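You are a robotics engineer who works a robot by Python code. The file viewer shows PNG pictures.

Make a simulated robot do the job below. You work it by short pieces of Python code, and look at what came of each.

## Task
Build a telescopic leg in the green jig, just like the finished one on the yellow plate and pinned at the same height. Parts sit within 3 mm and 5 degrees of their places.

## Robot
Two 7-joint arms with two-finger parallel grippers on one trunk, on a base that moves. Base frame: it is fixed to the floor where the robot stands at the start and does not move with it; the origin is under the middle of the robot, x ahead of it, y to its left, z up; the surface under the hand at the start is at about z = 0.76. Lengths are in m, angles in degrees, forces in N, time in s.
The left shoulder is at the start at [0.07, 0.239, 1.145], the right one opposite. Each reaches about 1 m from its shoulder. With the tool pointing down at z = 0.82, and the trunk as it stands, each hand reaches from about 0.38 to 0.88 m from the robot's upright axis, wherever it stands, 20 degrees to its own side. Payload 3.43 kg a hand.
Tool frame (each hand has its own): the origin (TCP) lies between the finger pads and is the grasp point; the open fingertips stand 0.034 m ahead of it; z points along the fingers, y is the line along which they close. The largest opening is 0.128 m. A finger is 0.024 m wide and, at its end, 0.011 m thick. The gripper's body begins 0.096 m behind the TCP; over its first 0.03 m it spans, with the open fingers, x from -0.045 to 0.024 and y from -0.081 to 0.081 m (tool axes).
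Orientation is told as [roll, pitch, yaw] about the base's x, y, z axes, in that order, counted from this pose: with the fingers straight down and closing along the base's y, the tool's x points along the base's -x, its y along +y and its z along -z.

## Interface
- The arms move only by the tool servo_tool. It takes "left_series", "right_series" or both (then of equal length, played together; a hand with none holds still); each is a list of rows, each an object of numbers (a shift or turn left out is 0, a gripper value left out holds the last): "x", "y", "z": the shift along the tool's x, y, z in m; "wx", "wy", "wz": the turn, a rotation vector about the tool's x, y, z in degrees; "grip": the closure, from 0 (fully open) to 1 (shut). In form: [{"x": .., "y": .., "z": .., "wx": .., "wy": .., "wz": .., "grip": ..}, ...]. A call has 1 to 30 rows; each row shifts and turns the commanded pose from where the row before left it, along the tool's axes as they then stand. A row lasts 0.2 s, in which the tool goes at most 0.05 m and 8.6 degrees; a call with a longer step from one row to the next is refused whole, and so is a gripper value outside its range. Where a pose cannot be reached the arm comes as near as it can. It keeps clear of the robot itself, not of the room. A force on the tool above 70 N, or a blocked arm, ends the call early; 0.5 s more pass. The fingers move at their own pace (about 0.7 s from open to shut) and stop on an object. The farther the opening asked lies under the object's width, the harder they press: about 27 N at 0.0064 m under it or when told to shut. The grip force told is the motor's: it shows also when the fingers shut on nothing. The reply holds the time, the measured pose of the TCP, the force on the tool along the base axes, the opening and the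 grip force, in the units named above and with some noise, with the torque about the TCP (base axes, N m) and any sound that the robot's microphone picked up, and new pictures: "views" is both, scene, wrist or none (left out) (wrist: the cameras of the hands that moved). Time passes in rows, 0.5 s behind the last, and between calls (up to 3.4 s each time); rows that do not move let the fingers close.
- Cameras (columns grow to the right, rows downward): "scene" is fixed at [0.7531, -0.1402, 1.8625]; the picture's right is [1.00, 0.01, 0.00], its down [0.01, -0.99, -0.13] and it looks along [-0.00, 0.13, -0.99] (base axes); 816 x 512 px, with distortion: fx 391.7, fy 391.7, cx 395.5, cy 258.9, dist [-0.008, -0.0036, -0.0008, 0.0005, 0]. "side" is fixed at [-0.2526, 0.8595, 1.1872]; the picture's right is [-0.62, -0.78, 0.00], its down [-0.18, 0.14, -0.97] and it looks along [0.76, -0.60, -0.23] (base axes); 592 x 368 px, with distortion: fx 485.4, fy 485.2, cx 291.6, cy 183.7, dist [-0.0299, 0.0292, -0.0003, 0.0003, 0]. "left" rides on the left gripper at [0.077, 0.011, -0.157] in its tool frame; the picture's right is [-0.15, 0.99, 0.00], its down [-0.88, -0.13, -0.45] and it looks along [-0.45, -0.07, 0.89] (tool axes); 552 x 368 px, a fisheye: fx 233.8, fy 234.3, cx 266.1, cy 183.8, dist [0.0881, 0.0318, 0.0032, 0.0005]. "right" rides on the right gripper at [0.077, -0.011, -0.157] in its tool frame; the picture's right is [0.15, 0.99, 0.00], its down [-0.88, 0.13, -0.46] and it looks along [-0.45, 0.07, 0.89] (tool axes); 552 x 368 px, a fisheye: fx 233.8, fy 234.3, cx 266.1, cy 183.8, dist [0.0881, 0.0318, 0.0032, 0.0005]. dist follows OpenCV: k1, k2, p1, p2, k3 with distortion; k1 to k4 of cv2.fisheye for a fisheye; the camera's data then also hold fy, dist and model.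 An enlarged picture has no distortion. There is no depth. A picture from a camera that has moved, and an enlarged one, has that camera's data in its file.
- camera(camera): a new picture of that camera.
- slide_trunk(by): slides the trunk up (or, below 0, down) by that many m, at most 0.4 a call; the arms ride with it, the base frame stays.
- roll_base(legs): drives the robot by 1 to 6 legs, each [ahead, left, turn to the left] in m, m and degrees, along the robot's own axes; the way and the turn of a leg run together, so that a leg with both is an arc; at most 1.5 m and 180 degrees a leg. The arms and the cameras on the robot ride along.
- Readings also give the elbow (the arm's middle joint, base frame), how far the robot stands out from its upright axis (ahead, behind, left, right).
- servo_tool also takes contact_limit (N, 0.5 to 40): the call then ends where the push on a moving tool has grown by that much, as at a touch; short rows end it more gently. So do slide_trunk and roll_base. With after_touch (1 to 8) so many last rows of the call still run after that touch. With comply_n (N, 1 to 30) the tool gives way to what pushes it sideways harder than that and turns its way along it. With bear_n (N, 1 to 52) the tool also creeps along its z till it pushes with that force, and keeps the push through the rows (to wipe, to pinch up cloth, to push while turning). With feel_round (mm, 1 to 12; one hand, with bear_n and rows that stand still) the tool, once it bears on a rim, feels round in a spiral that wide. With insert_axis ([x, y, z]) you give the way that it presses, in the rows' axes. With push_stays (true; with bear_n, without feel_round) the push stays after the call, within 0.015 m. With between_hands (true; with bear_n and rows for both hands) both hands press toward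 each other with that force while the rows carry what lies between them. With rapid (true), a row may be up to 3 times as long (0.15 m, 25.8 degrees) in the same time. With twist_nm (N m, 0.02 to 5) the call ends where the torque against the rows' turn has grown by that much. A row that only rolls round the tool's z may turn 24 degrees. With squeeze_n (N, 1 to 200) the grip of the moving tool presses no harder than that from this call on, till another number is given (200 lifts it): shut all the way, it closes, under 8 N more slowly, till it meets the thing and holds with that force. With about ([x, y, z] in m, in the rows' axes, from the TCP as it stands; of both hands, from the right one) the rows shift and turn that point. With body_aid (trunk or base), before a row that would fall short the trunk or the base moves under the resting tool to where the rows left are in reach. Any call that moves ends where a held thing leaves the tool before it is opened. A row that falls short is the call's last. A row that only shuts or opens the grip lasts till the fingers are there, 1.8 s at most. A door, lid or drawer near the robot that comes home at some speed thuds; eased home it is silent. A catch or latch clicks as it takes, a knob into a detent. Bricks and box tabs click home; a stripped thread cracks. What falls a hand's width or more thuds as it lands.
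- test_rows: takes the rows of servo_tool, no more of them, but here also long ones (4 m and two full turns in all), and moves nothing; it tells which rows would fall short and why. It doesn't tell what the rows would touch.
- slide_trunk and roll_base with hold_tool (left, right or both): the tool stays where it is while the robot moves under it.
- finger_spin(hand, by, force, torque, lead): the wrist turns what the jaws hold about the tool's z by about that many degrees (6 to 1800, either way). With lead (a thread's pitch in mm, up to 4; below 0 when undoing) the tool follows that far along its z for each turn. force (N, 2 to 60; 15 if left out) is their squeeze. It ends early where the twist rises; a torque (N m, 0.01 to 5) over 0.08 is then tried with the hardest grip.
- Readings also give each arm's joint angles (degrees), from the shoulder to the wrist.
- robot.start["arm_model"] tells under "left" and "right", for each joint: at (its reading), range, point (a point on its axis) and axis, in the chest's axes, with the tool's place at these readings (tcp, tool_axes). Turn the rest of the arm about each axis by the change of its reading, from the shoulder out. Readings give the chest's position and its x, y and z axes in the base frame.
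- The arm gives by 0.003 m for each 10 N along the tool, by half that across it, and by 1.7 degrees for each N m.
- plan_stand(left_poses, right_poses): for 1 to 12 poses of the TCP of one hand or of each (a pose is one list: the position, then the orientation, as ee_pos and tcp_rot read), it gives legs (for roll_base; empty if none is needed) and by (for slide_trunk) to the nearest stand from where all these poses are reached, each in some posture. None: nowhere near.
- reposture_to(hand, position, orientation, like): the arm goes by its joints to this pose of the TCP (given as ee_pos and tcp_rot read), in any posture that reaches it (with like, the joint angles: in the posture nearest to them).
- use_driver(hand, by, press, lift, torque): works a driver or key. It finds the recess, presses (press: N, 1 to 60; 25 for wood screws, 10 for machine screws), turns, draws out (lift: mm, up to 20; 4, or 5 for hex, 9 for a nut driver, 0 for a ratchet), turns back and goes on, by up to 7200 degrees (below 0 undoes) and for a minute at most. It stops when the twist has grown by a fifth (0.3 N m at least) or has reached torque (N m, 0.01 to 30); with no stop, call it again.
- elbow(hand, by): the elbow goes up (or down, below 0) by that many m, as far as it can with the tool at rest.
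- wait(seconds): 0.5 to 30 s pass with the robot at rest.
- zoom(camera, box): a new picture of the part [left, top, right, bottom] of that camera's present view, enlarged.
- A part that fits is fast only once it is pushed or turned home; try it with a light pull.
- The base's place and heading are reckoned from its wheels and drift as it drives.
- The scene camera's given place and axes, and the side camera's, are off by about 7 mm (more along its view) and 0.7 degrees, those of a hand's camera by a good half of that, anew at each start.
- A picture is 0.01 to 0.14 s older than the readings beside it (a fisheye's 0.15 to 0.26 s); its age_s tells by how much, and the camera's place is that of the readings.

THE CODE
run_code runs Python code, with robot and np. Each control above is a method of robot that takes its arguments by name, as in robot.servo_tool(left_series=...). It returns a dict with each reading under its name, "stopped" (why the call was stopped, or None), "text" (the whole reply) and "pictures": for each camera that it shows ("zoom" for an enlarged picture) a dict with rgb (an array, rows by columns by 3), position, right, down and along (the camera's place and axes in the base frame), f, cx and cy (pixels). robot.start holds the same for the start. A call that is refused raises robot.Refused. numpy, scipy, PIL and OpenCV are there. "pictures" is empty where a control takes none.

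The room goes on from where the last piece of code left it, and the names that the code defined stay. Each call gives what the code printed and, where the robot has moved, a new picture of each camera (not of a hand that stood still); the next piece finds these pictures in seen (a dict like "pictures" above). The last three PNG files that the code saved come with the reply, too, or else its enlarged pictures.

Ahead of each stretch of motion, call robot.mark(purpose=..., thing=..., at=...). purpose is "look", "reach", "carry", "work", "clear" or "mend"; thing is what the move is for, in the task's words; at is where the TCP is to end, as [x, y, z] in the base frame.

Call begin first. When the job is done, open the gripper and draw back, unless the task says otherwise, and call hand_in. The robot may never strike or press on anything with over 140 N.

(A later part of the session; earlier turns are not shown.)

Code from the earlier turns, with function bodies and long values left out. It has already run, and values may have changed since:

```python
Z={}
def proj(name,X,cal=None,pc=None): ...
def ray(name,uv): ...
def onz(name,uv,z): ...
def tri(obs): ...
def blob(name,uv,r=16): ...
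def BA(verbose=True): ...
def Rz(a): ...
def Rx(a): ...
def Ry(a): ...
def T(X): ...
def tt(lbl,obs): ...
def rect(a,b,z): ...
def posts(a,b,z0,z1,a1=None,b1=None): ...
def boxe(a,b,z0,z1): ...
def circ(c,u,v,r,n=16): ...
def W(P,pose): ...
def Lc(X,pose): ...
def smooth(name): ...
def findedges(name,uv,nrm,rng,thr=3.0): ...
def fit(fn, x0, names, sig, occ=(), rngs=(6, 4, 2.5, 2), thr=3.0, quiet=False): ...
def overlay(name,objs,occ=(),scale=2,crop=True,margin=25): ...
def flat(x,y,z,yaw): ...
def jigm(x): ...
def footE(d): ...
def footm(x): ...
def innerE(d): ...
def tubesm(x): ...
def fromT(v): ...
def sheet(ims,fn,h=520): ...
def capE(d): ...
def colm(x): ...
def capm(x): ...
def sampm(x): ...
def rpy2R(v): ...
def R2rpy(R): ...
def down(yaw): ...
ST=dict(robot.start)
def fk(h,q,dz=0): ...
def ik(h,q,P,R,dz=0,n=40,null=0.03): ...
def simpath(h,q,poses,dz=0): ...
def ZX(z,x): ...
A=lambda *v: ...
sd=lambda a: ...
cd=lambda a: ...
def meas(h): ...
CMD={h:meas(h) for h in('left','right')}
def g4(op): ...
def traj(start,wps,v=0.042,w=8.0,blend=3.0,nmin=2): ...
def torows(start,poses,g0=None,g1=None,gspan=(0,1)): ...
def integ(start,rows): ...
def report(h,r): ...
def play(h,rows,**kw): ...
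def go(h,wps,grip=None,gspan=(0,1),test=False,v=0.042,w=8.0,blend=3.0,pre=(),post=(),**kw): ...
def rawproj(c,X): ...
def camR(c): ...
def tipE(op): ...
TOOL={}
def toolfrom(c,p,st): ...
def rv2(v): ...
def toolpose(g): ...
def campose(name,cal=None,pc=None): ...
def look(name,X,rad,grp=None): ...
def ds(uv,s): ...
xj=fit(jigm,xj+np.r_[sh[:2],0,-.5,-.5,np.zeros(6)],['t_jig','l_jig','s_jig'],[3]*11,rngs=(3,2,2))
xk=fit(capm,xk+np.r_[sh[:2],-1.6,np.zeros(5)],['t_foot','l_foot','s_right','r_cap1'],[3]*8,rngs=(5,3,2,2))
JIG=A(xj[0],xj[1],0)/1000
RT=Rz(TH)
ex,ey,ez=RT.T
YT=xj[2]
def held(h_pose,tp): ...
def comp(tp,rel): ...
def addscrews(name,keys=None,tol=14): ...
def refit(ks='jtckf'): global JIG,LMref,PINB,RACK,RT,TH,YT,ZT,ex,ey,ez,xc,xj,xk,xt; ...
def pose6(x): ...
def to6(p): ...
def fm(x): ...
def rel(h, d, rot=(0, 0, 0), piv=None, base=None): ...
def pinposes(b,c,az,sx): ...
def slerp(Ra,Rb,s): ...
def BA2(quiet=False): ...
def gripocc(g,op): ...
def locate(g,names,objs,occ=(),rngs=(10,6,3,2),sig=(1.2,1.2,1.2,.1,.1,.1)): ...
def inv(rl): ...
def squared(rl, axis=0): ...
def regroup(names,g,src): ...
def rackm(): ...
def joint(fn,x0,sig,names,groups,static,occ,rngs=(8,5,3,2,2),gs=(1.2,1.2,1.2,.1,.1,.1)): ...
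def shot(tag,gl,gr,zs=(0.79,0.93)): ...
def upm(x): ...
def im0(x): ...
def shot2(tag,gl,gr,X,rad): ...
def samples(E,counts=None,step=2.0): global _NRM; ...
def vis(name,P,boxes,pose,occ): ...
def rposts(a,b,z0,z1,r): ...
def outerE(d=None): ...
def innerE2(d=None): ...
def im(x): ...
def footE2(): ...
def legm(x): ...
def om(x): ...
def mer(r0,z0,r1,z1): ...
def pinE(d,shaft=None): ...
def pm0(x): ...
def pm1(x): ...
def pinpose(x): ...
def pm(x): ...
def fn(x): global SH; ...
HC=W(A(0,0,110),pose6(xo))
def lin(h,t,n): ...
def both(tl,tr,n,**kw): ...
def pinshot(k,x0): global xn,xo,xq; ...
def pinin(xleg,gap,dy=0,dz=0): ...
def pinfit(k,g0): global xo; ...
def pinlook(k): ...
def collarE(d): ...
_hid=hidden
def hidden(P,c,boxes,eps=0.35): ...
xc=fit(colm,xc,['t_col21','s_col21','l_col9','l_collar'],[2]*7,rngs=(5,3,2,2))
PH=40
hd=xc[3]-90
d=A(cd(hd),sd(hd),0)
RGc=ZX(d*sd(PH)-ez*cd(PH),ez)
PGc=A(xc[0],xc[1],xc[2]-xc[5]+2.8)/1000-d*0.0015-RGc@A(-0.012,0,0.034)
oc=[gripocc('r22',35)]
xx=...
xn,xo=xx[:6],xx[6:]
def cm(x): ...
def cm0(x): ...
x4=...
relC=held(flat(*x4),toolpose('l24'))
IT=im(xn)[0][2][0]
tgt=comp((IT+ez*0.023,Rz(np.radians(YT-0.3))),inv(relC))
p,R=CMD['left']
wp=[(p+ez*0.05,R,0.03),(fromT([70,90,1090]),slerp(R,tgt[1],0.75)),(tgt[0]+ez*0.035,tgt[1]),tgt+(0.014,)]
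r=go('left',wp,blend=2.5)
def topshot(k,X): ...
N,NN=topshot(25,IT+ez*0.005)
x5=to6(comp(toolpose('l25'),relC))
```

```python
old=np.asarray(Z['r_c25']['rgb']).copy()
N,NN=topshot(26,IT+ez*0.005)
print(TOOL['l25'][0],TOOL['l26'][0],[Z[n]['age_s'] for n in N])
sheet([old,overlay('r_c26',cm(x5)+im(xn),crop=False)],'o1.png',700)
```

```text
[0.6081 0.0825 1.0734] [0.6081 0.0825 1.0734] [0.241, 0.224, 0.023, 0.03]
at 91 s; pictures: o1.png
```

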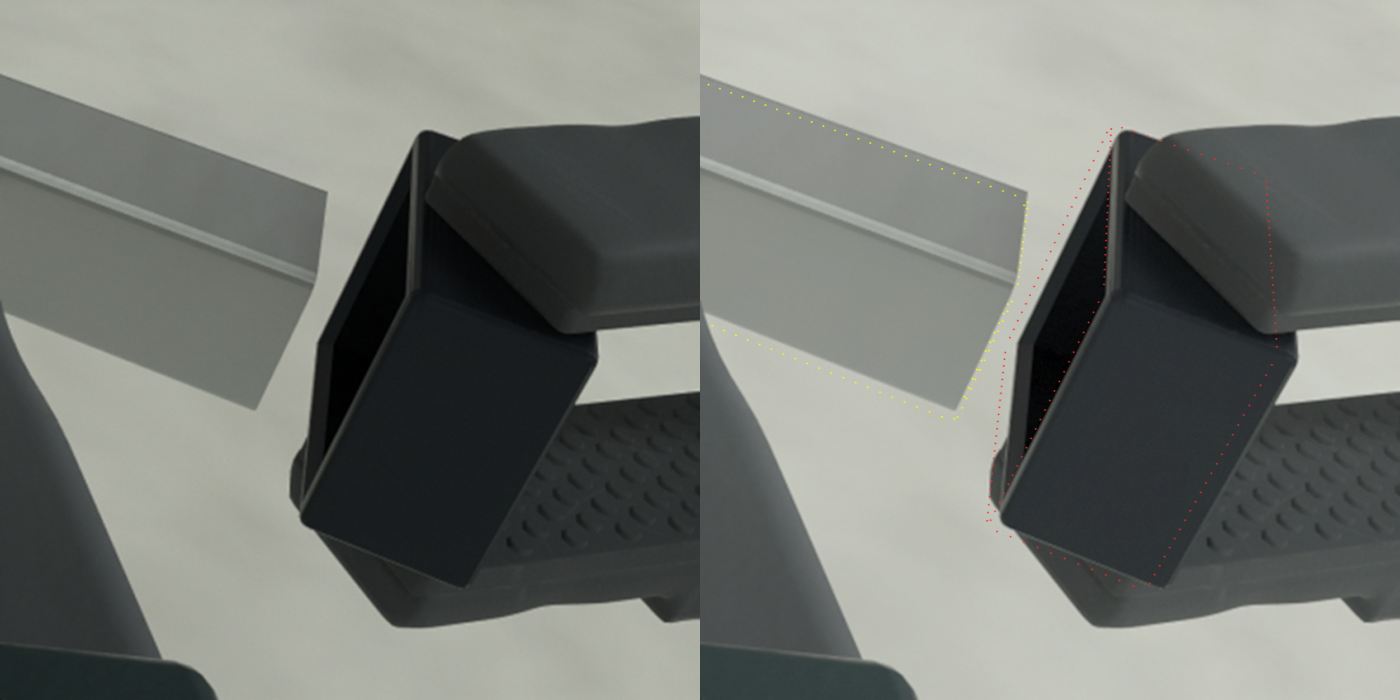

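```python
def settle(h):
    r=robot.wait(seconds=0.5); report(h,r); return r
settle('left')
N,NN=topshot(27,IT+ez*0.005)
oc=[gripocc('l27',39.5),gripocc('r27',35)]
x5=to6(comp(toolpose('l27'),relC));print(x5)
xx=joint(lambda x:cm(x[:6])+im(x[6:12])+legm(x[12:])+pinin(x[12:],0.1,-.1,-.3),np.r_[x5+A(0,0,-1,0,0,0),xn,xo],[2,2,2,.5,.5,1]+[.3,.3,1,1,1,1]+[.5,.5,.3,.3,.3,.5],NN,['l27','r27'],jigm(xj),oc,rngs=(10,6,4,3,2))
x5,xn,xo=xx[:6],xx[6:12],xx[12:]; IT=im(xn)[0][2][0]; print('inner top',T(IT),'collar',x5)
ob=cm(x5)+im(xn)+legm(xo)
sheet([overlay(n,ob,oc,crop=False) for n in N[:2]],'o1.png',700);sheet([overlay(n,ob,oc,crop=False) for n in N[2:]],'o2.png',500)
```

```text
left t 92.0 stop: None pos [0.6083 0.0833 1.0732] T [  -2.    12.3 1073.2] rot [-0.2, 39.9, 79.6] | meas-cmd(T) [-1.4  1.   1.8] [-0.21 -0.1   0.19]
   F(T) [0.2 0.  0.9] M(T) [ 0.02  0.01 -0.02] open 0.0377 gf 27.1 q [101.4, 39.8, -90.1, 94.5, 128.2, -68.4, 130.9] elbow [0.4158, 0.486, 1.213] chest [0.0046, 0.0007, 1.1437]
    {'left_mean force': [0.03, 0.28, -0.11], 'right_mean force': [-0.35, -0.06, 0.26]}
[  -2.1283   -1.6424 1058.8061   -0.1987   -0.1264   -0.0689]
fit [  -1.52   -2.06 1057.31    0.27   -0.32   -0.06   -0.91   -0.24  853.65    0.34    0.07    0.08   -0.61    0.14  779.4     0.07    0.07    0.04    0.38
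   -0.48   -1.9    -0.      0.08    0.04   -0.62   -1.75   -0.35    0.12   -0.1    -0.06] sd [0.03 0.02 0.03 0.06 0.08 0.06 0.07 0.09 0.03 0.03 0.03 0.15 0.03 0.03 0.04 0.01 0.01 0.05 0.03 0.03 0.11 0.01 0.01 0.04 0.12 0.12 0.11 0.03 0.03 0.06] n 4108 med 0.44
l27 T [  -1.6   11.  1071.3] true-cmd [-1.  -0.4 -0. ]
r27 T [ -79.  -111.6  942.3] true-cmd [ 1.  -1.   0.8]
inner top [  -0.6954   -1.3081 1033.6511] collar [  -1.5241   -2.0615 1057.3058    0.2728   -0.3246   -0.0586]
at 92 s; pictures: scene, side, o1.png, o2.png
```

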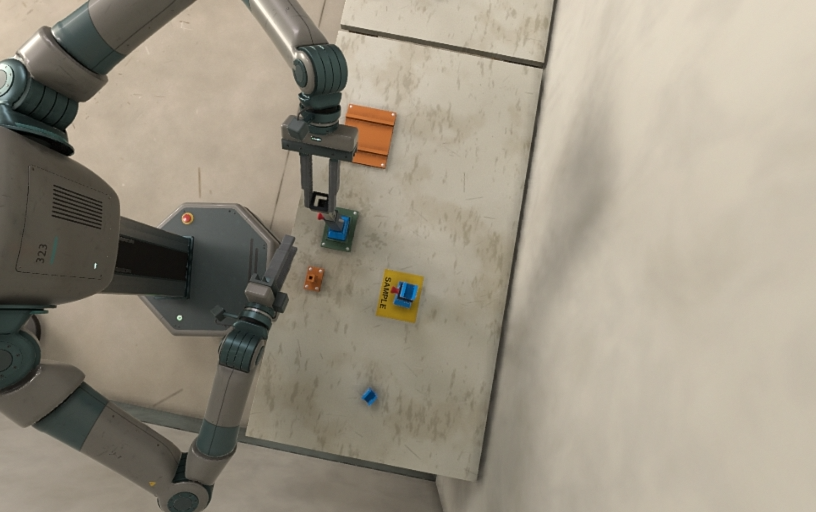

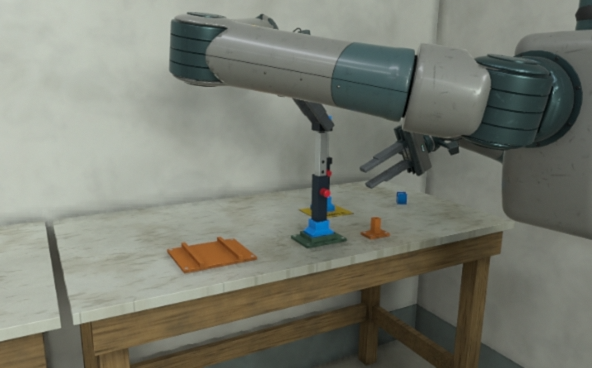

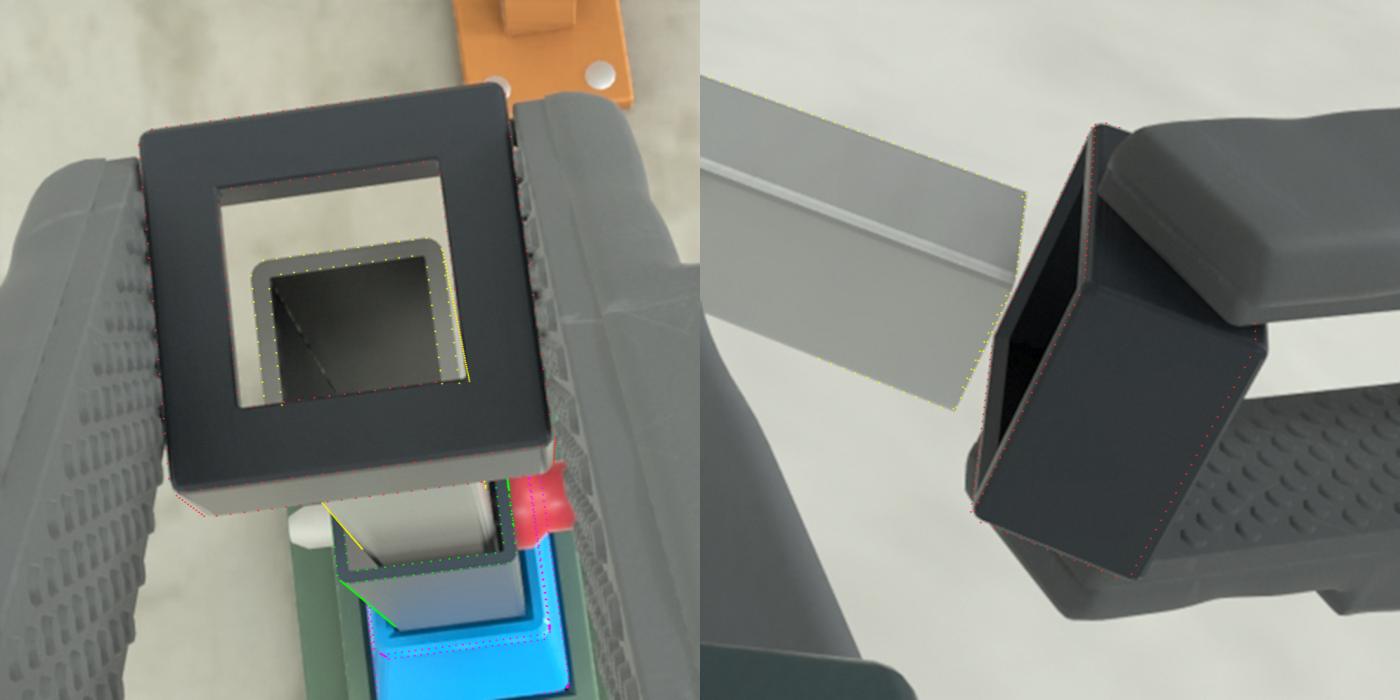

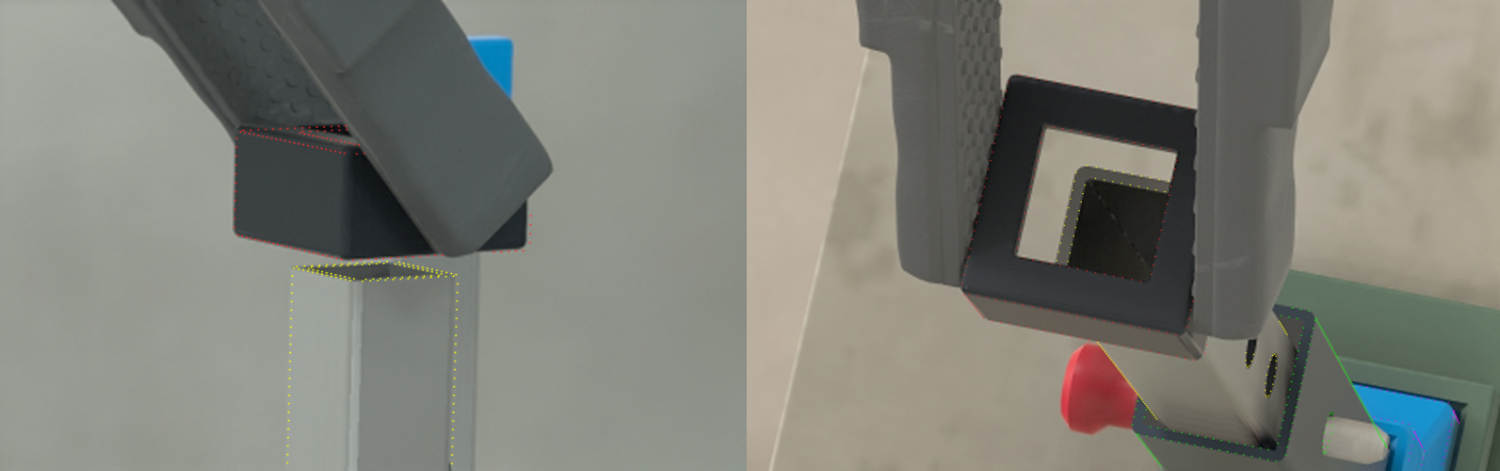

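```python
CMD['left']=toolpose('l27'); piv=pose6(x5)[0]
STILL=[{'x':0.0}]*2
r=go('left',[rel('left',(0.85,0.75,-6),(-0.1,0.2,0),piv),rel('left',(0.85,0.75,-18.5),(-0.1,0.2,0),piv)],v=0.005,blend=1,post=STILL,contact_limit=5)
N,NN=topshot(28,IT)
oc=[gripocc('l28',39.5),gripocc('r28',35)]
xc[5]=19.8;xc[4]=19.1
xx=joint(lambda x:cm(x[:6])+im(x[6:12])+legm(x[12:])+pinin(x[12:],0.1,-.1,-.3),np.r_[x5+A(.85,.75,-17.7,0,0,0),xn,xo],[2,2,2,.5,.5,1]+[.3,.3,1,1,1,1]+[.5,.5,.3,.3,.3,.5],NN,['l28','r28'],jigm(xj),oc,rngs=(12,7,4,3,2))
x5,xn,xo=xx[:6],xx[6:12],xx[12:]; IT=im(xn)[0][2][0]; print('inner top',T(IT),'collar',x5)
ob=cm(x5)+im(xn)+legm(xo)
sheet([overlay(n,ob,oc,crop=False) for n in N[:2]],'o1.png',700);sheet([overlay(n,ob,oc,crop=False) for n in N[2:]],'o2.png',500)
```

```text
left t 93.5 stop: None pos [0.6105 0.0833 1.054 ] T [   0.2   12.7 1054. ] rot [-0.2, 39.9, 79.6] | meas-cmd(T) [0.9 1.  1.2] [ 0.11 -0.26 -0.08]
   F(T) [-0.4 -1.   0.1] M(T) [ 0.   -0.01 -0.01] open 0.0377 gf 26.8 q [99.7, 39.9, -90.4, 94.8, 127.1, -67.2, 130.2] elbow [0.4141, 0.49, 1.2024] chest [0.0046, 0.0007, 1.1438]
    {'left_mean force': [0.01, -0.19, -0.76], 'right_mean force': [0.03, 0.2, -0.09], "left joints allow a turn about the tool's z of": [310.0, -70.0]}
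fit [   0.24   -1.44 1039.84   -0.05   -0.06   -0.11   -0.92   -0.07  853.81    0.43    0.1    -0.04   -0.65    0.19  779.38    0.09    0.08    0.15   -0.44
   -1.28   -0.59   -0.03    0.16    0.04   -0.12   -1.34   -0.56    0.09   -0.02   -0.05] sd [0.02 0.02 0.03 0.06 0.09 0.06 0.08 0.1  0.08 0.03 0.03 0.16 0.03 0.03 0.04 0.01 0.01 0.05 0.03 0.03 0.11 0.01 0.01 0.04 0.12 0.14 0.12 0.03 0.03 0.06] n 3803 med 0.43
l28 T [   0.3   11.5 1053.6] true-cmd [ 0.9 -0.2  0.7]
r28 T [ -78.6 -111.1  942.1] true-cmd [ 1.4 -0.5  0.6]
inner top [  -0.6045   -1.4402 1033.8064] collar [   0.241    -1.4384 1039.8396   -0.0523   -0.0631   -0.1053]
at 94 s; pictures: scene, left, side, o1.png, o2.png
```

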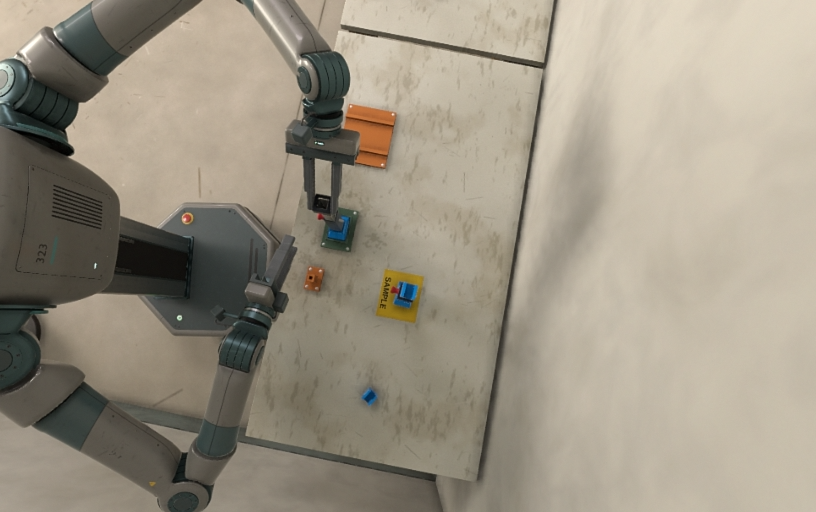

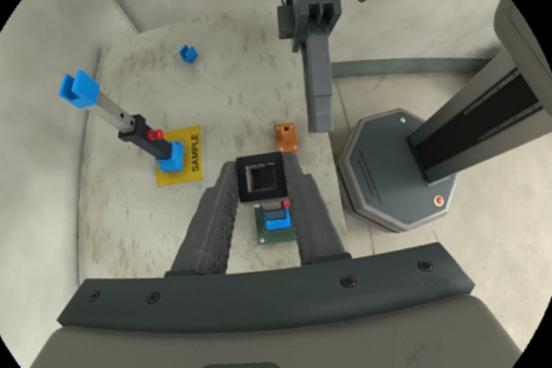

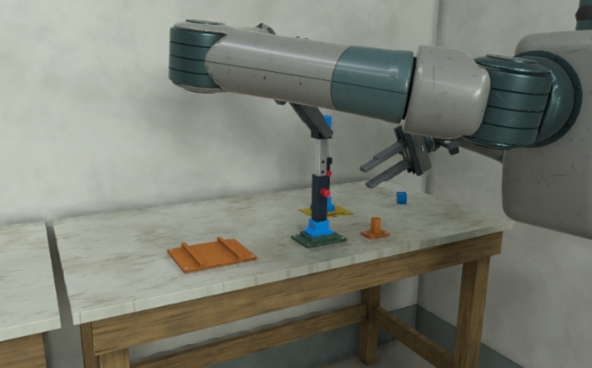

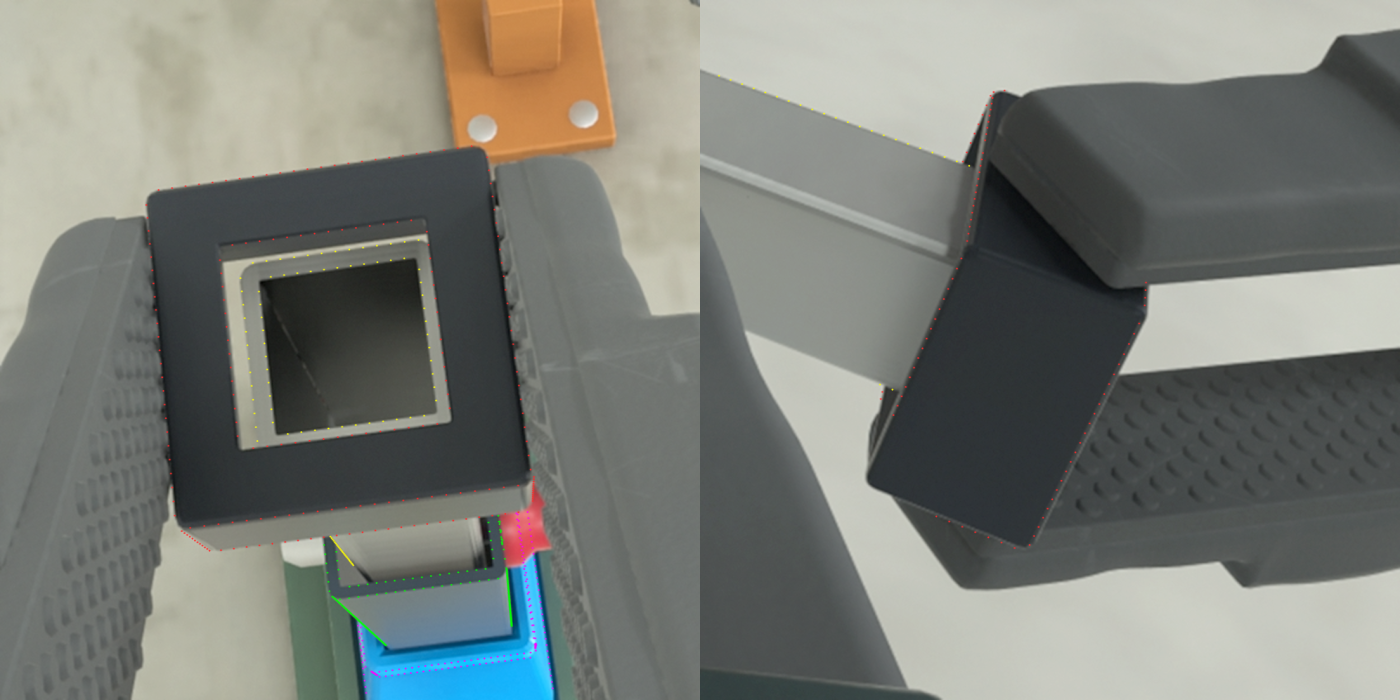

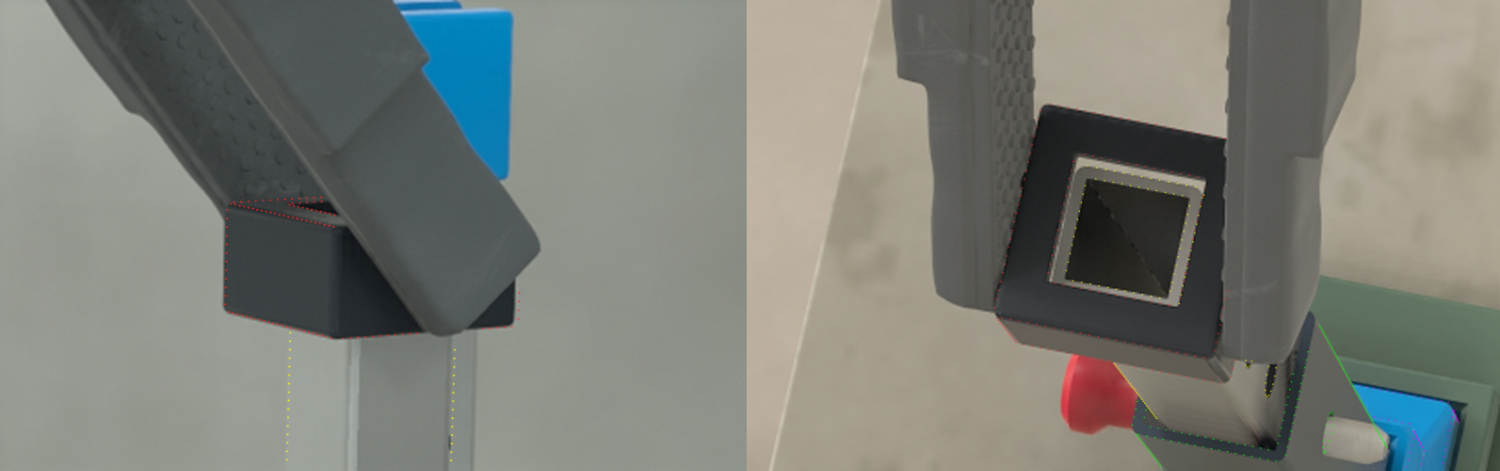

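```python
CMD['left']=toolpose('l28'); relC=held(pose6(x5),toolpose('l28'))
r=go('left',[rel('left',(-0.85,0,-0.5))+(0.0008,),rel('left',(-0.85,0,-7))+(0.002,),rel('left',(-0.75,1.4,-87))],v=0.005,blend=0.5,post=STILL,contact_limit=4)
x5=to6(comp(meas('left'),relC));print(x5)
N,NN=topshot(29,pose6(x5)[0]-ez*0.015)
oc=[gripocc('l29',39.5),gripocc('r29',35)]
x5=to6(comp(toolpose('l29'),relC))
if not r['stopped']: x5[:3]=[-0.5,0,952.8]; xn[3]=0.05
xx=joint(lambda x:cm(x[:6])+im(x[6:12])+legm(x[12:])+pinin(x[12:],0.1,-.1,-.3),np.r_[x5,xn,xo],[2,2,2,.5,.5,1]+[.3,.3,1,1,1,1]+[.5,.5,.3,.3,.3,.5],NN,['l29','r29'],jigm(xj),oc,rngs=(12,7,4,3,2))
x5,xn,xo=xx[:6],xx[6:12],xx[12:]; IT=im(xn)[0][2][0]; OT=W(A(0,0,150),pose6(xo)); print('inner top',T(IT),'outer top',T(OT),'collar',x5)
ob=cm(x5)+im(xn)+legm(xo)
sheet([overlay(n,ob,oc,crop=False) for n in N[:2]],'o1.png',700);sheet([overlay(n,ob,oc,crop=False) for n in N[2:]],'o2.png',500)
```

```text
left t 98.3 stop: None pos [0.6092 0.0855 0.9673] T [ -1.5  14.6 967.3] rot [0.0, 39.9, 79.8] | meas-cmd(T) [-1.   1.7  0.7] [-0.01  0.04  0.03]
   F(T) [ 0.9 -0.3 -0.2] M(T) [0.01 0.   0.01] open 0.0377 gf 26.9 q [92.9, 40.7, -93.6, 96.4, 122.8, -61.0, 126.8] elbow [0.4152, 0.4953, 1.1617] chest [0.0035, -0.0006, 1.1438]
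    {'left_mean force': [0.29, 0.2, -0.46], 'right_mean force': [0.47, -0.09, 0.14], "left joints allow a turn about the tool's z of": [310.0, -70.0]}
[ -1.4779   1.7034 953.5734  -0.06    -0.0249  -0.0721]
fit [ -0.42   0.17 951.44  -0.02   0.13  -0.06  -0.45  -0.73 853.75  -0.3   -0.07  -0.35  -0.61   0.1  779.36  -0.06   0.03   0.13   0.11  -0.97  -1.51   0.04
   0.15   0.07  -0.65  -1.8   -0.75   0.19  -0.15  -0.03] sd [0.03 0.03 0.04 0.08 0.11 0.07 0.06 0.09 0.11 0.03 0.02 0.13 0.03 0.03 0.03 0.02 0.02 0.06 0.02 0.04 0.13 0.01 0.01 0.05 0.16 0.18 0.09 0.04 0.04 0.06] n 3548 med 0.45
l29 T [ -0.5  13.1 965. ] true-cmd [ 0.   0.2 -1.6]
r29 T [ -79.  -111.6  941.9] true-cmd [ 1.  -1.   0.4]
inner top [  -0.6635    0.2074 1033.7429] outer top [ -0.5295   0.2675 929.3556] collar [ -0.4244   0.1672 951.436   -0.0195   0.129   -0.063 ]
at 98 s; pictures: scene, left, side, o1.png, o2.png
```

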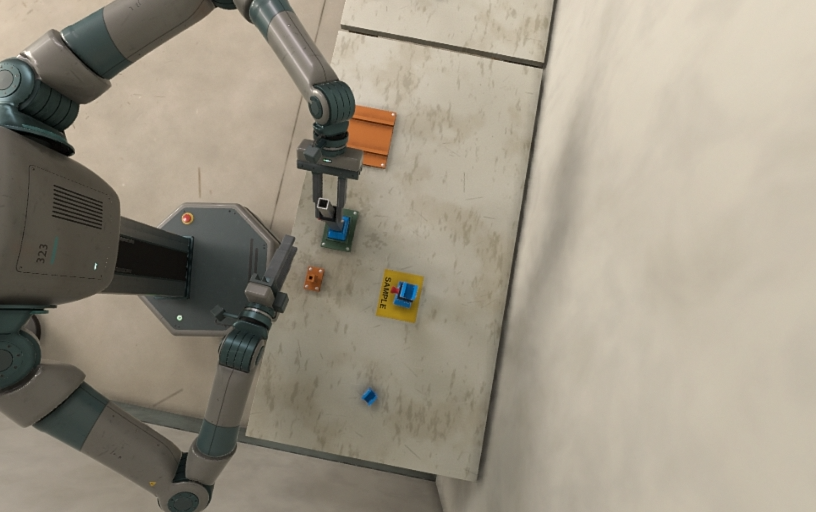

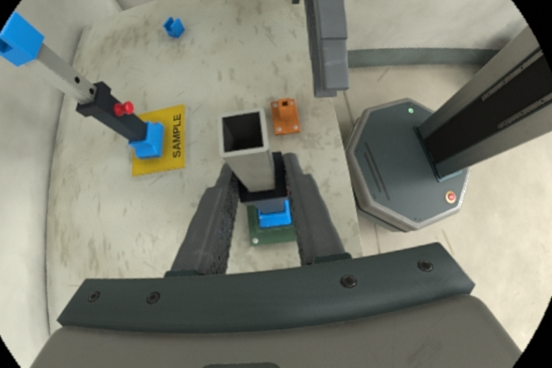

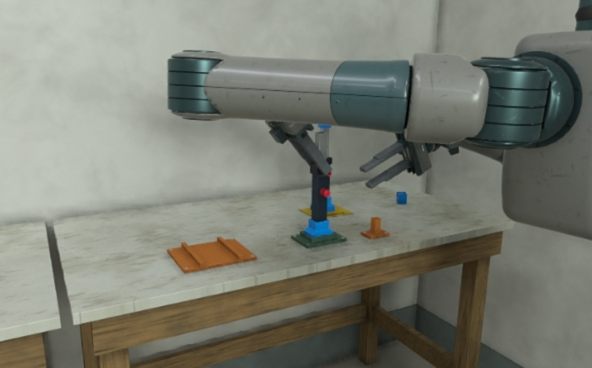

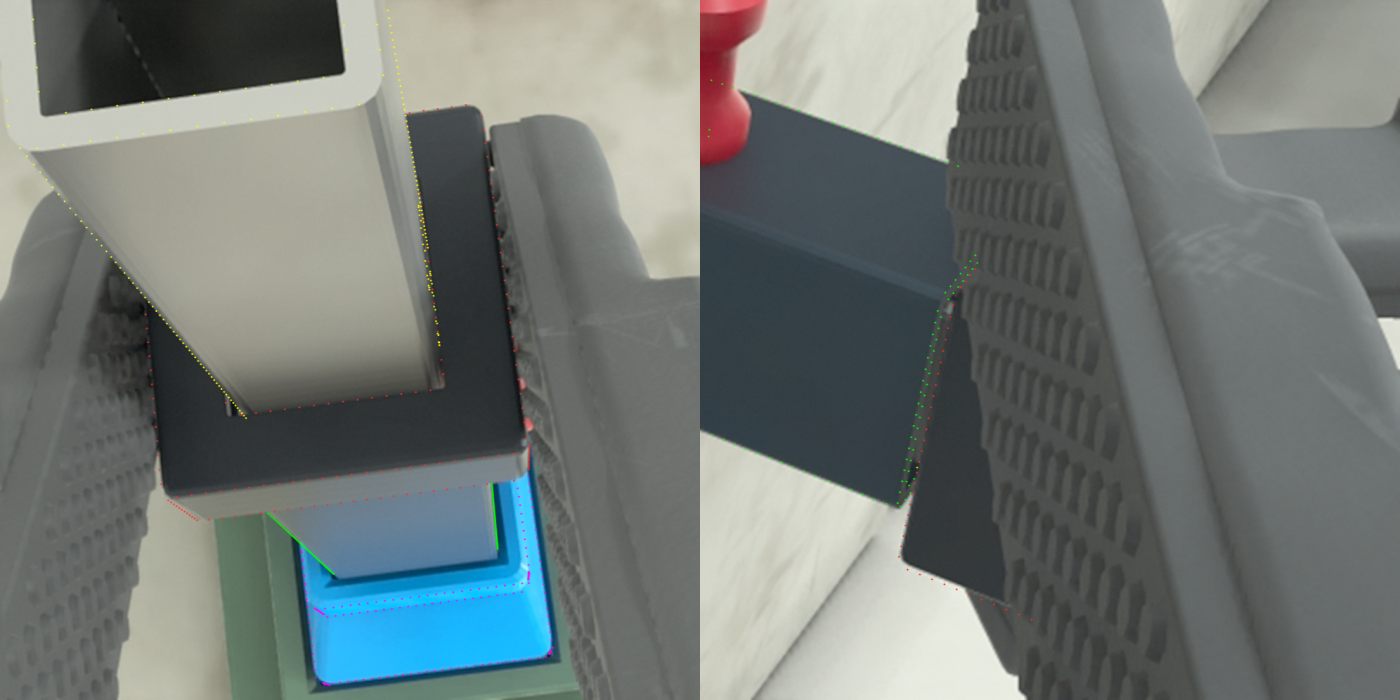

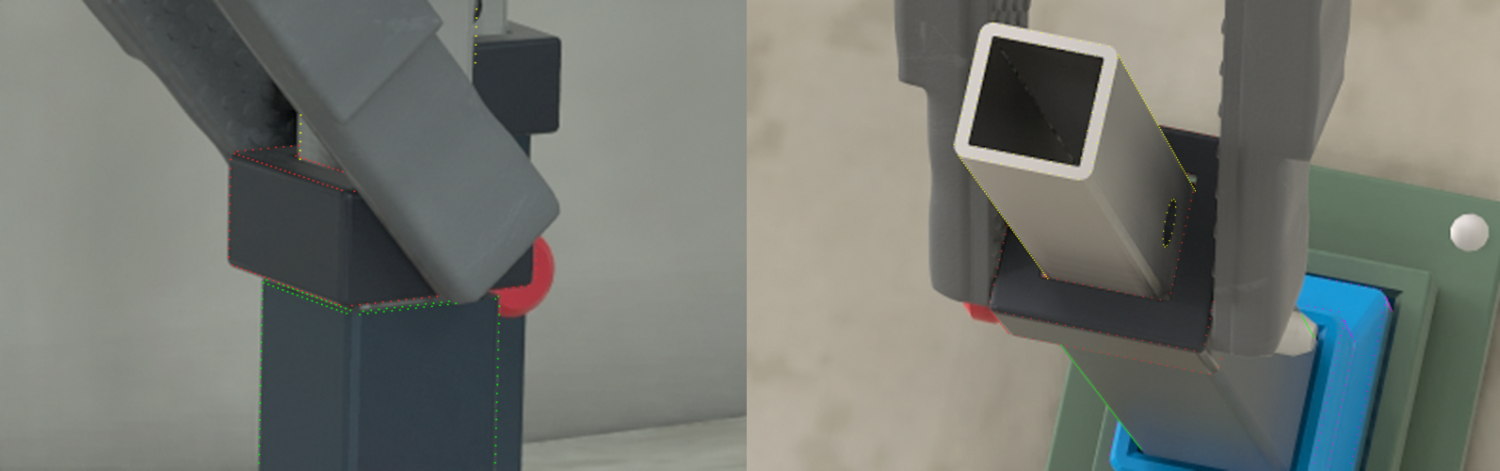

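```python
CMD['left']=toolpose('l29'); C0=CMD['left']; relC=held(pose6(x5),C0); z0=meas('left')[0][2]
r=go('left',[rel('left',(-0.1,0.1,-19.5))],v=0.004,blend=0.5,contact_limit=8)
dz=(z0-meas('left')[0][2])*1000; print('down',dz)
if dz>13:
    robot.mark(purpose='work',thing='black collar',at=list(C0[0]-ez*0.018))
    r=play('left',[{'x':0.0}]*5,bear_n=26,insert_axis=[float(v) for v in C0[1].T@(-ez)])
def legfit(k,g5,rngs=(12,7,4,3,2)):
    global x5,xn,xo,IT,OT
    N,NN=topshot(k,pose6(g5)[0]-ez*0.015); look('s_ft%d'%k,JIG+ez*0.82,0.07)
    oc=[gripocc('l%d'%k,ST['left_opening']*1000+1.5),gripocc('r%d'%k,35)]
    xx=joint(lambda x:cm(x[:6])+im(x[6:12])+legm(x[12:])+pinin(x[12:],0.1,-.1,-.3),np.r_[g5,xn,xo],[2,2,2,.5,.5,1]+[.3,.3,2,1,1,1]+[.5,.5,2,.3,.3,.5],NN+['s_ft%d'%k],['l%d'%k,'r%d'%k],jigm(xj),oc,rngs=rngs)
    x5,xn,xo=xx[:6],xx[6:12],xx[12:]; IT=im(xn)[0][2][0]; OT=W(A(0,0,150),pose6(xo)); print('inner top',T(IT),'outer top',T(OT),'collar',x5)
    ob=cm(x5)+im(xn)+legm(xo)
    sheet([overlay(n,ob,oc) for n in [N[0],N[2],N[3],'s_ft%d'%k]],'o1.png',600)
legfit(30,A(-.5,.2,951.4-min(dz,18) if dz<=13 else 933.4,0,0,0))
```

```text
left t 100.1 stop: None pos [0.61   0.0854 0.9494] T [ -0.7  14.7 949.4] rot [-0.1, 39.9, 79.7] | meas-cmd(T) [-0.1  1.5  3.9] [-0.06 -0.17 -0.06]
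   F(T) [ 0.3 -0.3  3.7] M(T) [ 0.04 -0.   -0.02] open 0.0377 gf 27.1 q [92.6, 40.6, -95.9, 96.4, 122.9, -58.9, 125.3] elbow [0.4143, 0.4907, 1.1586] chest [0.0034, -0.0008, 1.1442]
    {"left joints allow a turn about the tool's z of": [300.0, -70.0], 'heard': 'snap'}
down 17.900000000000027
left t 101.3 stop: None pos [0.6112 0.0857 0.947 ] T [  0.5  15.2 947. ] rot [-0.6, 40.9, 79.5] | meas-cmd(T) [1.  2.  1.5] [-1.06 -0.55  0.06]
   F(T) [-0.8 -0.4 26.4] M(T) [-0.35  0.13 -0.05] open 0.0378 gf 27.9 q [91.7, 40.7, -95.3, 95.9, 123.4, -58.6, 124.2] elbow [0.413, 0.4932, 1.152] chest [0.0023, 0.0001, 1.1438]
    {'left_mean force': [-0.84, 0.1, 19.15], 'right_mean force': [0.04, -0.08, -0.06], "left joints allow a turn about the tool's z of": [300.0, -70.0]}
fit [ -0.35   0.07 933.73  -0.03   0.5    0.    -0.53  -0.51 853.67  -0.21  -0.1    0.33  -0.6    0.2  779.13  -0.08   0.08   0.15  -0.33  -1.23  -1.09   0.31
   0.22  -0.02  -1.28  -2.09   0.09   0.21  -0.17  -0.08] sd [0.03 0.03 0.03 0.08 0.1  0.08 0.05 0.07 0.2  0.03 0.02 0.14 0.02 0.03 0.03 0.02 0.02 0.05 0.03 0.04 0.15 0.02 0.01 0.05 0.15 0.17 0.08 0.03 0.03 0.05] n 4146 med 0.43
l30 T [ -0.3  13.1 945.9] true-cmd [-0.8 -2.1 -1.1]
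r30 T [ -80.3 -112.2  942.4] true-cmd [-0.3 -1.6  0.9]
inner top [  -0.8365    0.1451 1033.6688] outer top [ -0.3898   0.3999 929.128 ] collar [ -0.3503   0.0724 933.7291  -0.0315   0.5028   0.0013]
at 101 s; pictures: scene, left, side, o1.png
```

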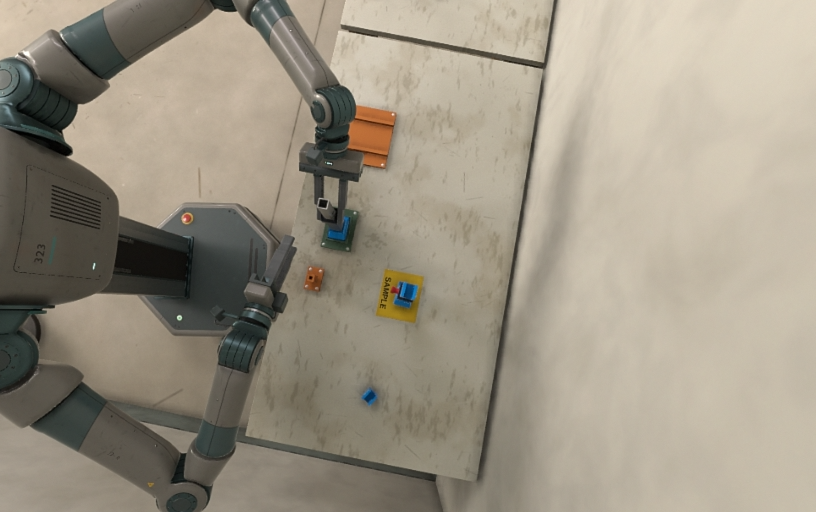

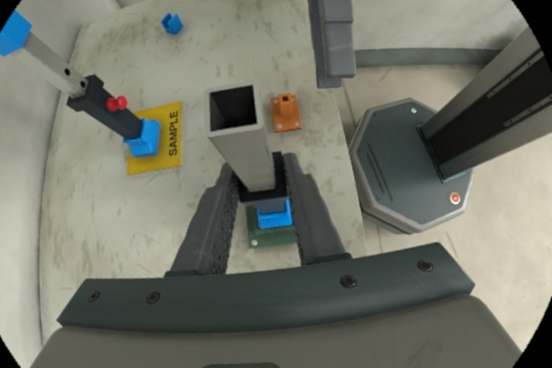

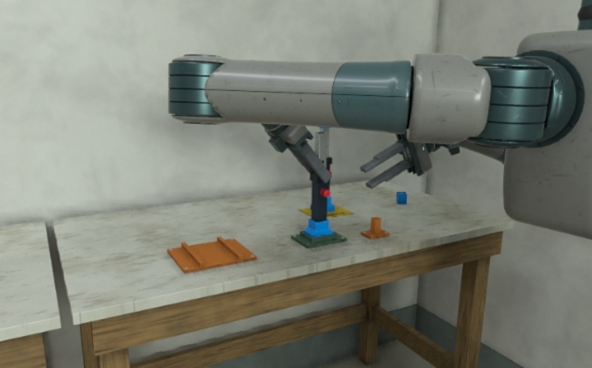

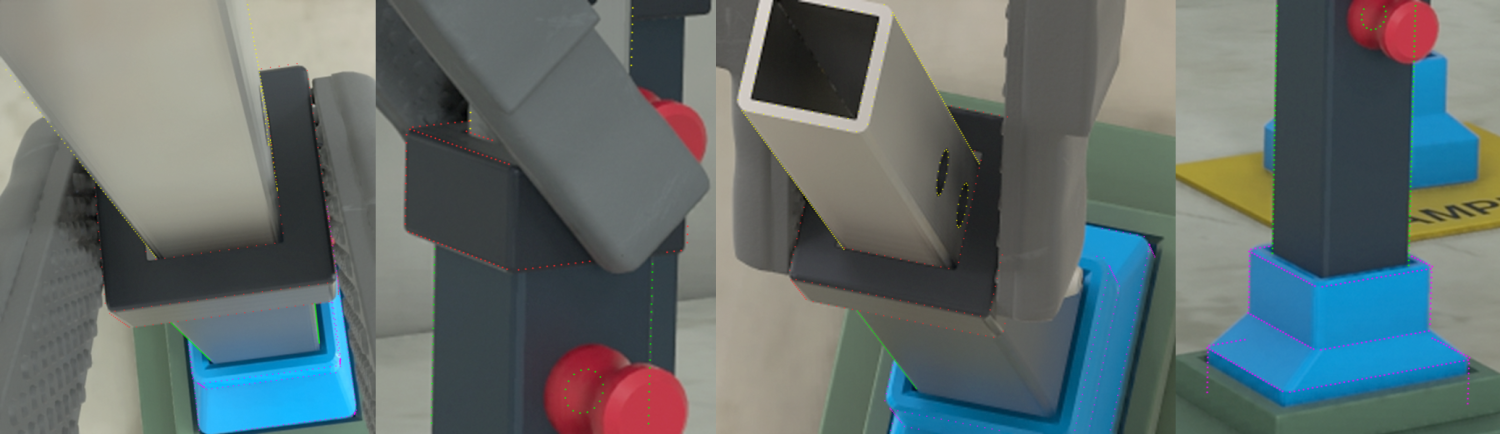

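```python
CMD['left']=(toolpose('l30')[0],C0[1])
robot.mark(purpose='work',thing='black collar',at=list(CMD['left'][0]+ez*0.003))
r=go('left',[rel('left',(0,0,15))],v=0.005,blend=0.5,post=STILL)
dz=(meas('left')[0][2]-0.9490)*1000; print(dz)
xn0,xo0=xn.copy(),xo.copy()
look('s_pull',JIG+ez*0.82,0.07)
sheet([overlay('s_ft30',legm(xo0)),overlay('s_pull',legm(xo0))],'o2.png',700)
xn[2]+=dz;xo[2]+=dz; legfit(31,x5+A(0,0,dz,0,0,0))
```

```text
left t 102.6 stop: None pos [0.6111 0.0853 0.9474] T [  0.4  14.8 947.4] rot [-0.2, 40.4, 79.5] | meas-cmd(T) [  0.8   1.7 -13.5] [-0.56 -0.24 -0.2 ]
   F(T) [ 0.8 -0.7 -4.9] M(T) [-0.3  -0.17  0.  ] open 0.0374 gf 26.9 q [92.0, 40.8, -95.2, 96.6, 122.8, -58.9, 125.2] elbow [0.4153, 0.4956, 1.1503] chest [0.0048, -0.0001, 1.144]
    {'left_mean force': [0.48, -1.74, -3.52], 'right_mean force': [0.12, -0.17, 0.02], "left joints allow a turn about the tool's z of": [300.0, -70.0]}
-1.5999999999999348
fit [ -0.46  -0.27 933.96   0.15   0.55  -0.18  -0.67  -0.61 853.64  -0.06  -0.14   0.21  -0.6    0.21 779.34   0.06   0.02   0.08  -0.11  -1.06  -2.18  -0.03
   0.08   0.06  -0.73  -1.25  -0.18   0.16  -0.11  -0.08] sd [0.03 0.03 0.03 0.08 0.1  0.07 0.05 0.07 0.2  0.03 0.02 0.14 0.02 0.03 0.03 0.02 0.02 0.05 0.03 0.04 0.15 0.01 0.01 0.05 0.14 0.17 0.08 0.03 0.03 0.05] n 4210 med 0.42
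l31 T [ -0.5  12.6 945.6] true-cmd [ -0.2  -0.4 -15.3]
r31 T [ -78.7 -112.   942.2] true-cmd [ 1.3 -1.4  0.7]
inner top [  -1.1194   -0.4296 1033.6436] outer top [ -0.5558   0.0418 929.3358] collar [ -0.4565  -0.2714 933.9569   0.1542   0.5549  -0.1832]
at 103 s; pictures: scene, side, o2.png, o1.png
```

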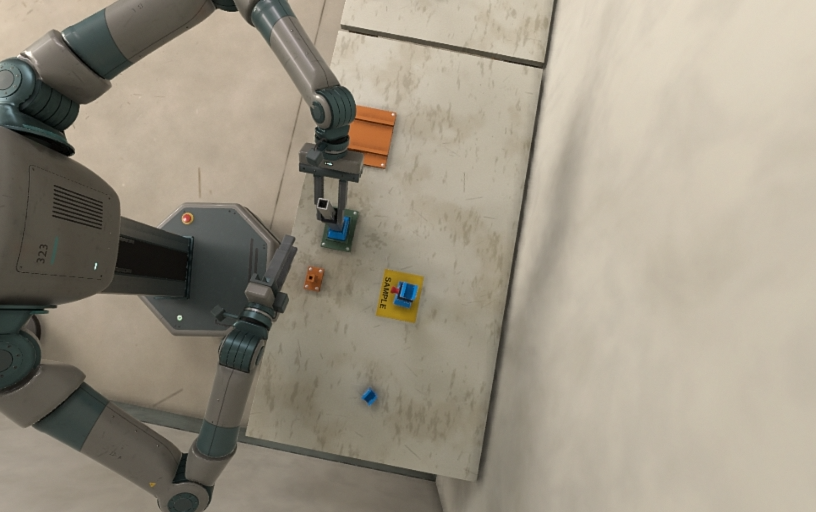

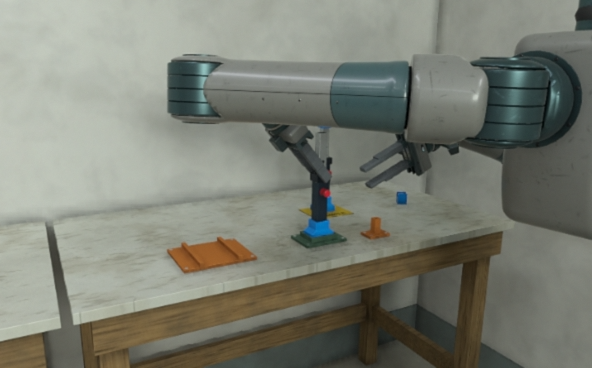

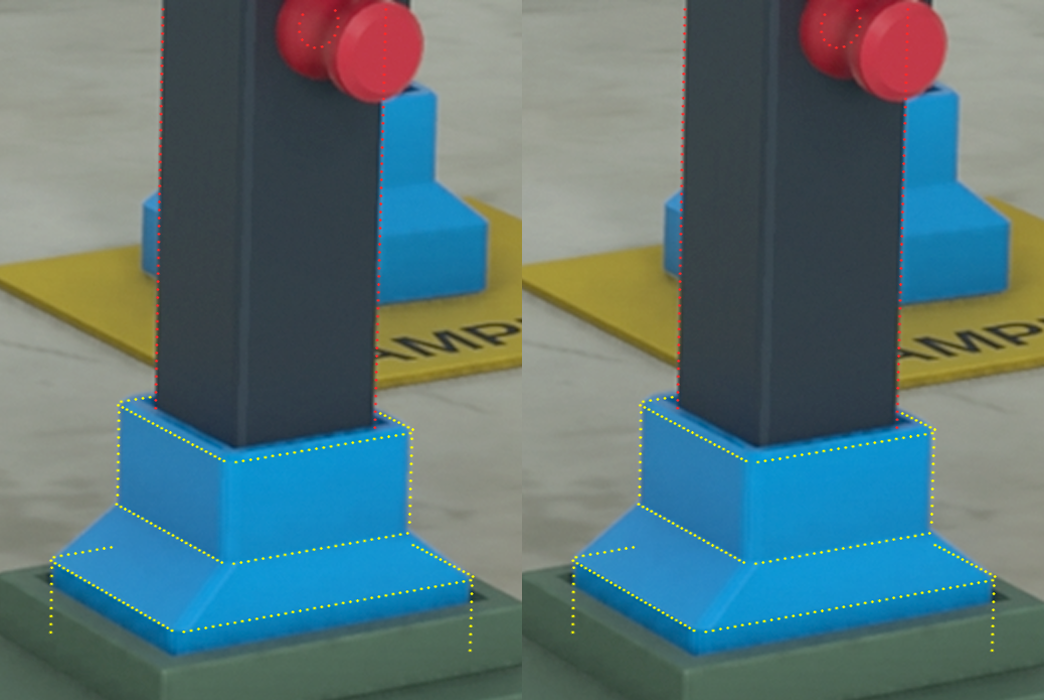

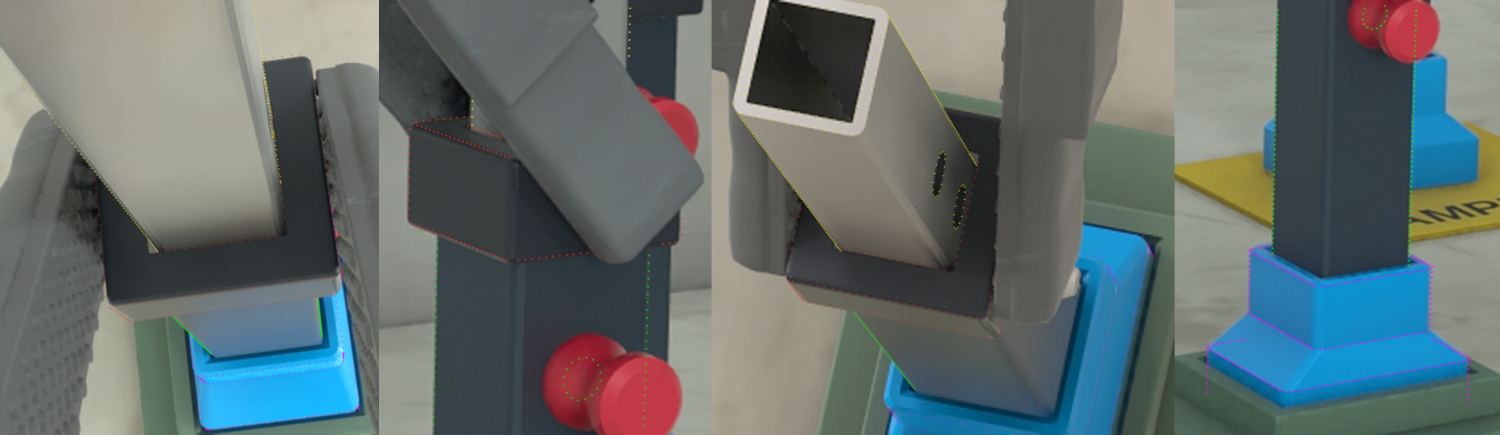

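```python
CMD['left']=(toolpose('l31')[0]+ez*0.0015,C0[1]); p,R=CMD['left']
LS=p-R[:,2]*0.22
robot.mark(purpose='clear',thing='black collar',at=list(LS))
r=play('left',lin('left',rel('left',(0,0,-1.5)),1)+[{'grip':g4(0.058)}])
r=go('left',[(p-R[:,2]*0.04,R,0.025),(LS,R)],blend=2.5)
look('t_cap32',xk[:3]/1000-ez*0.015,0.045);look('s_cap32',xk[:3]/1000-ez*0.015,0.045)
def capE(d):
    a,h,w,dp=d; b=a-0.3
    E=rect(b,b,-h+.3)+rposts(a,a,-h,0,1.5)
    for s in(-1,1):
        E+=[(A(s*b,-b,-.3),A(s*b,b,-.3)),(A(s*w,-b,0),A(s*w,b,0)),(A(-w,s*a,-dp),A(w,s*a,-dp))]
        for t in(-1,1): E+=[(A(s*b,t*b,-.3),A(s*w,t*b,-.3)),(A(s*w,t*a,0),A(s*w,t*a,-dp))]
    return (E,[(a,a,-h,-dp),([w,-a,-h],[a,a,0]),([-a,-a,-h],[-w,a,0])])
xk=fit(capm,np.r_[xk[:4],15,36,8.5,15],['t_cap32','s_cap21','l_foot','t_foot'],[2]*8,rngs=(5,3,2,2))
PH=45; hd=xk[3]+90; d=A(cd(hd),sd(hd),0)
RGk=ZX(d*sd(PH)-ez*cd(PH),ez)
PGk=A(xk[0],xk[1],xk[2]-27)/1000+d*0.001-RGk@A(-0.012,0,0.034)
relK=held(flat(*xk[:4]),(PGk,RGk)); tgt=comp((IT+ez*0.041,RT),inv(relK))
simpath('right',ST['right_joint angles'],[('pre',PGk+ez*0.1,RGk),('cap',PGk,RGk),('up',PGk+ez*0.06,RGk),('mid',A(.6,-.12,1.08),slerp(RGk,tgt[1],.7)),('top',tgt[0]+ez*0.035,tgt[1]),('on',tgt[0]-ez*0.02,tgt[1])])
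sheet([overlay(n,capm(xk)) for n in['t_cap32','s_cap21']],'o1.png',500)
```

```text
left t 103.4 stop: None pos [0.6107 0.085  0.9489] T [  0.1  14.4 948.9] rot [0.1, 39.8, 79.8] | meas-cmd(T) [0.6 1.8 3.3] [ 0.04 -0.01 -0.09]
   F(T) [-0.3  0.3 -0.6] M(T) [-0.01 -0.   -0.01] open 0.0574 gf 0.0 q [92.3, 40.5, -95.4, 96.3, 122.7, -59.3, 125.5] elbow [0.4151, 0.4943, 1.1535] chest [0.0043, 0.0001, 1.1442]
    {"left joints allow a turn about the tool's z of": [300.0, -70.0]}
left t 105.8 stop: None pos [0.6335 0.2216 1.1192] T [  -1.9  152.9 1119.2] rot [0.2, 39.8, 79.8] | meas-cmd(T) [-1.3 -0.7  3.2] [ 0.04  0.06 -0.15]
   F(T) [-0.4  0.4  0. ] M(T) [0.04 0.02 0.  ] open 0.0574 gf 0.1 q [104.3, 47.9, -88.4, 82.5, 133.5, -84.6, 117.9] elbow [0.3724, 0.5359, 1.2213] chest [0.0036, 0.0004, 1.1441]
    {"left joints allow a turn about the tool's z of": [300.0, -60.0]}
fit [ 701.68 -376.63  795.44  -42.55   14.98   35.95    8.37   14.77] sd [0.02 0.03 0.04 0.11 0.02 0.08 0.03 0.19] n 584 med 0.49
right pre [ 52.  62. -47.  92. -85.  58. -30.] err 0.0 elbow [ 0.26 -0.61  1.03] wrist [ 0.58 -0.51  1.07]
right cap [ 45.  59. -49.  87. -86.  50. -38.] err 0.0 elbow [ 0.25 -0.59  0.99] wrist [ 0.58 -0.51  0.97]
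right up [ 49.  62. -49.  90. -86.  54. -33.] err 0.0 elbow [ 0.25 -0.6   1.01] wrist [ 0.58 -0.51  1.03]
right mid [ 76.  46. -53. 112. -84.  74.  -6.] err 0.0 elbow [ 0.38 -0.53  1.09] wrist [ 0.54 -0.28  1.25]
right top [ 85.  24. -60. 101. -87.  73.  -3.] err 0.0 elbow [ 0.47 -0.39  1.12] wrist [ 0.57 -0.11  1.28]
right on [ 81.  26. -63. 104. -90.  69.  -4.] err 0.0 elbow [ 0.46 -0.4   1.09] wrist [ 0.57 -0.11  1.23]
at 106 s; pictures: scene, left, side, o1.png
```

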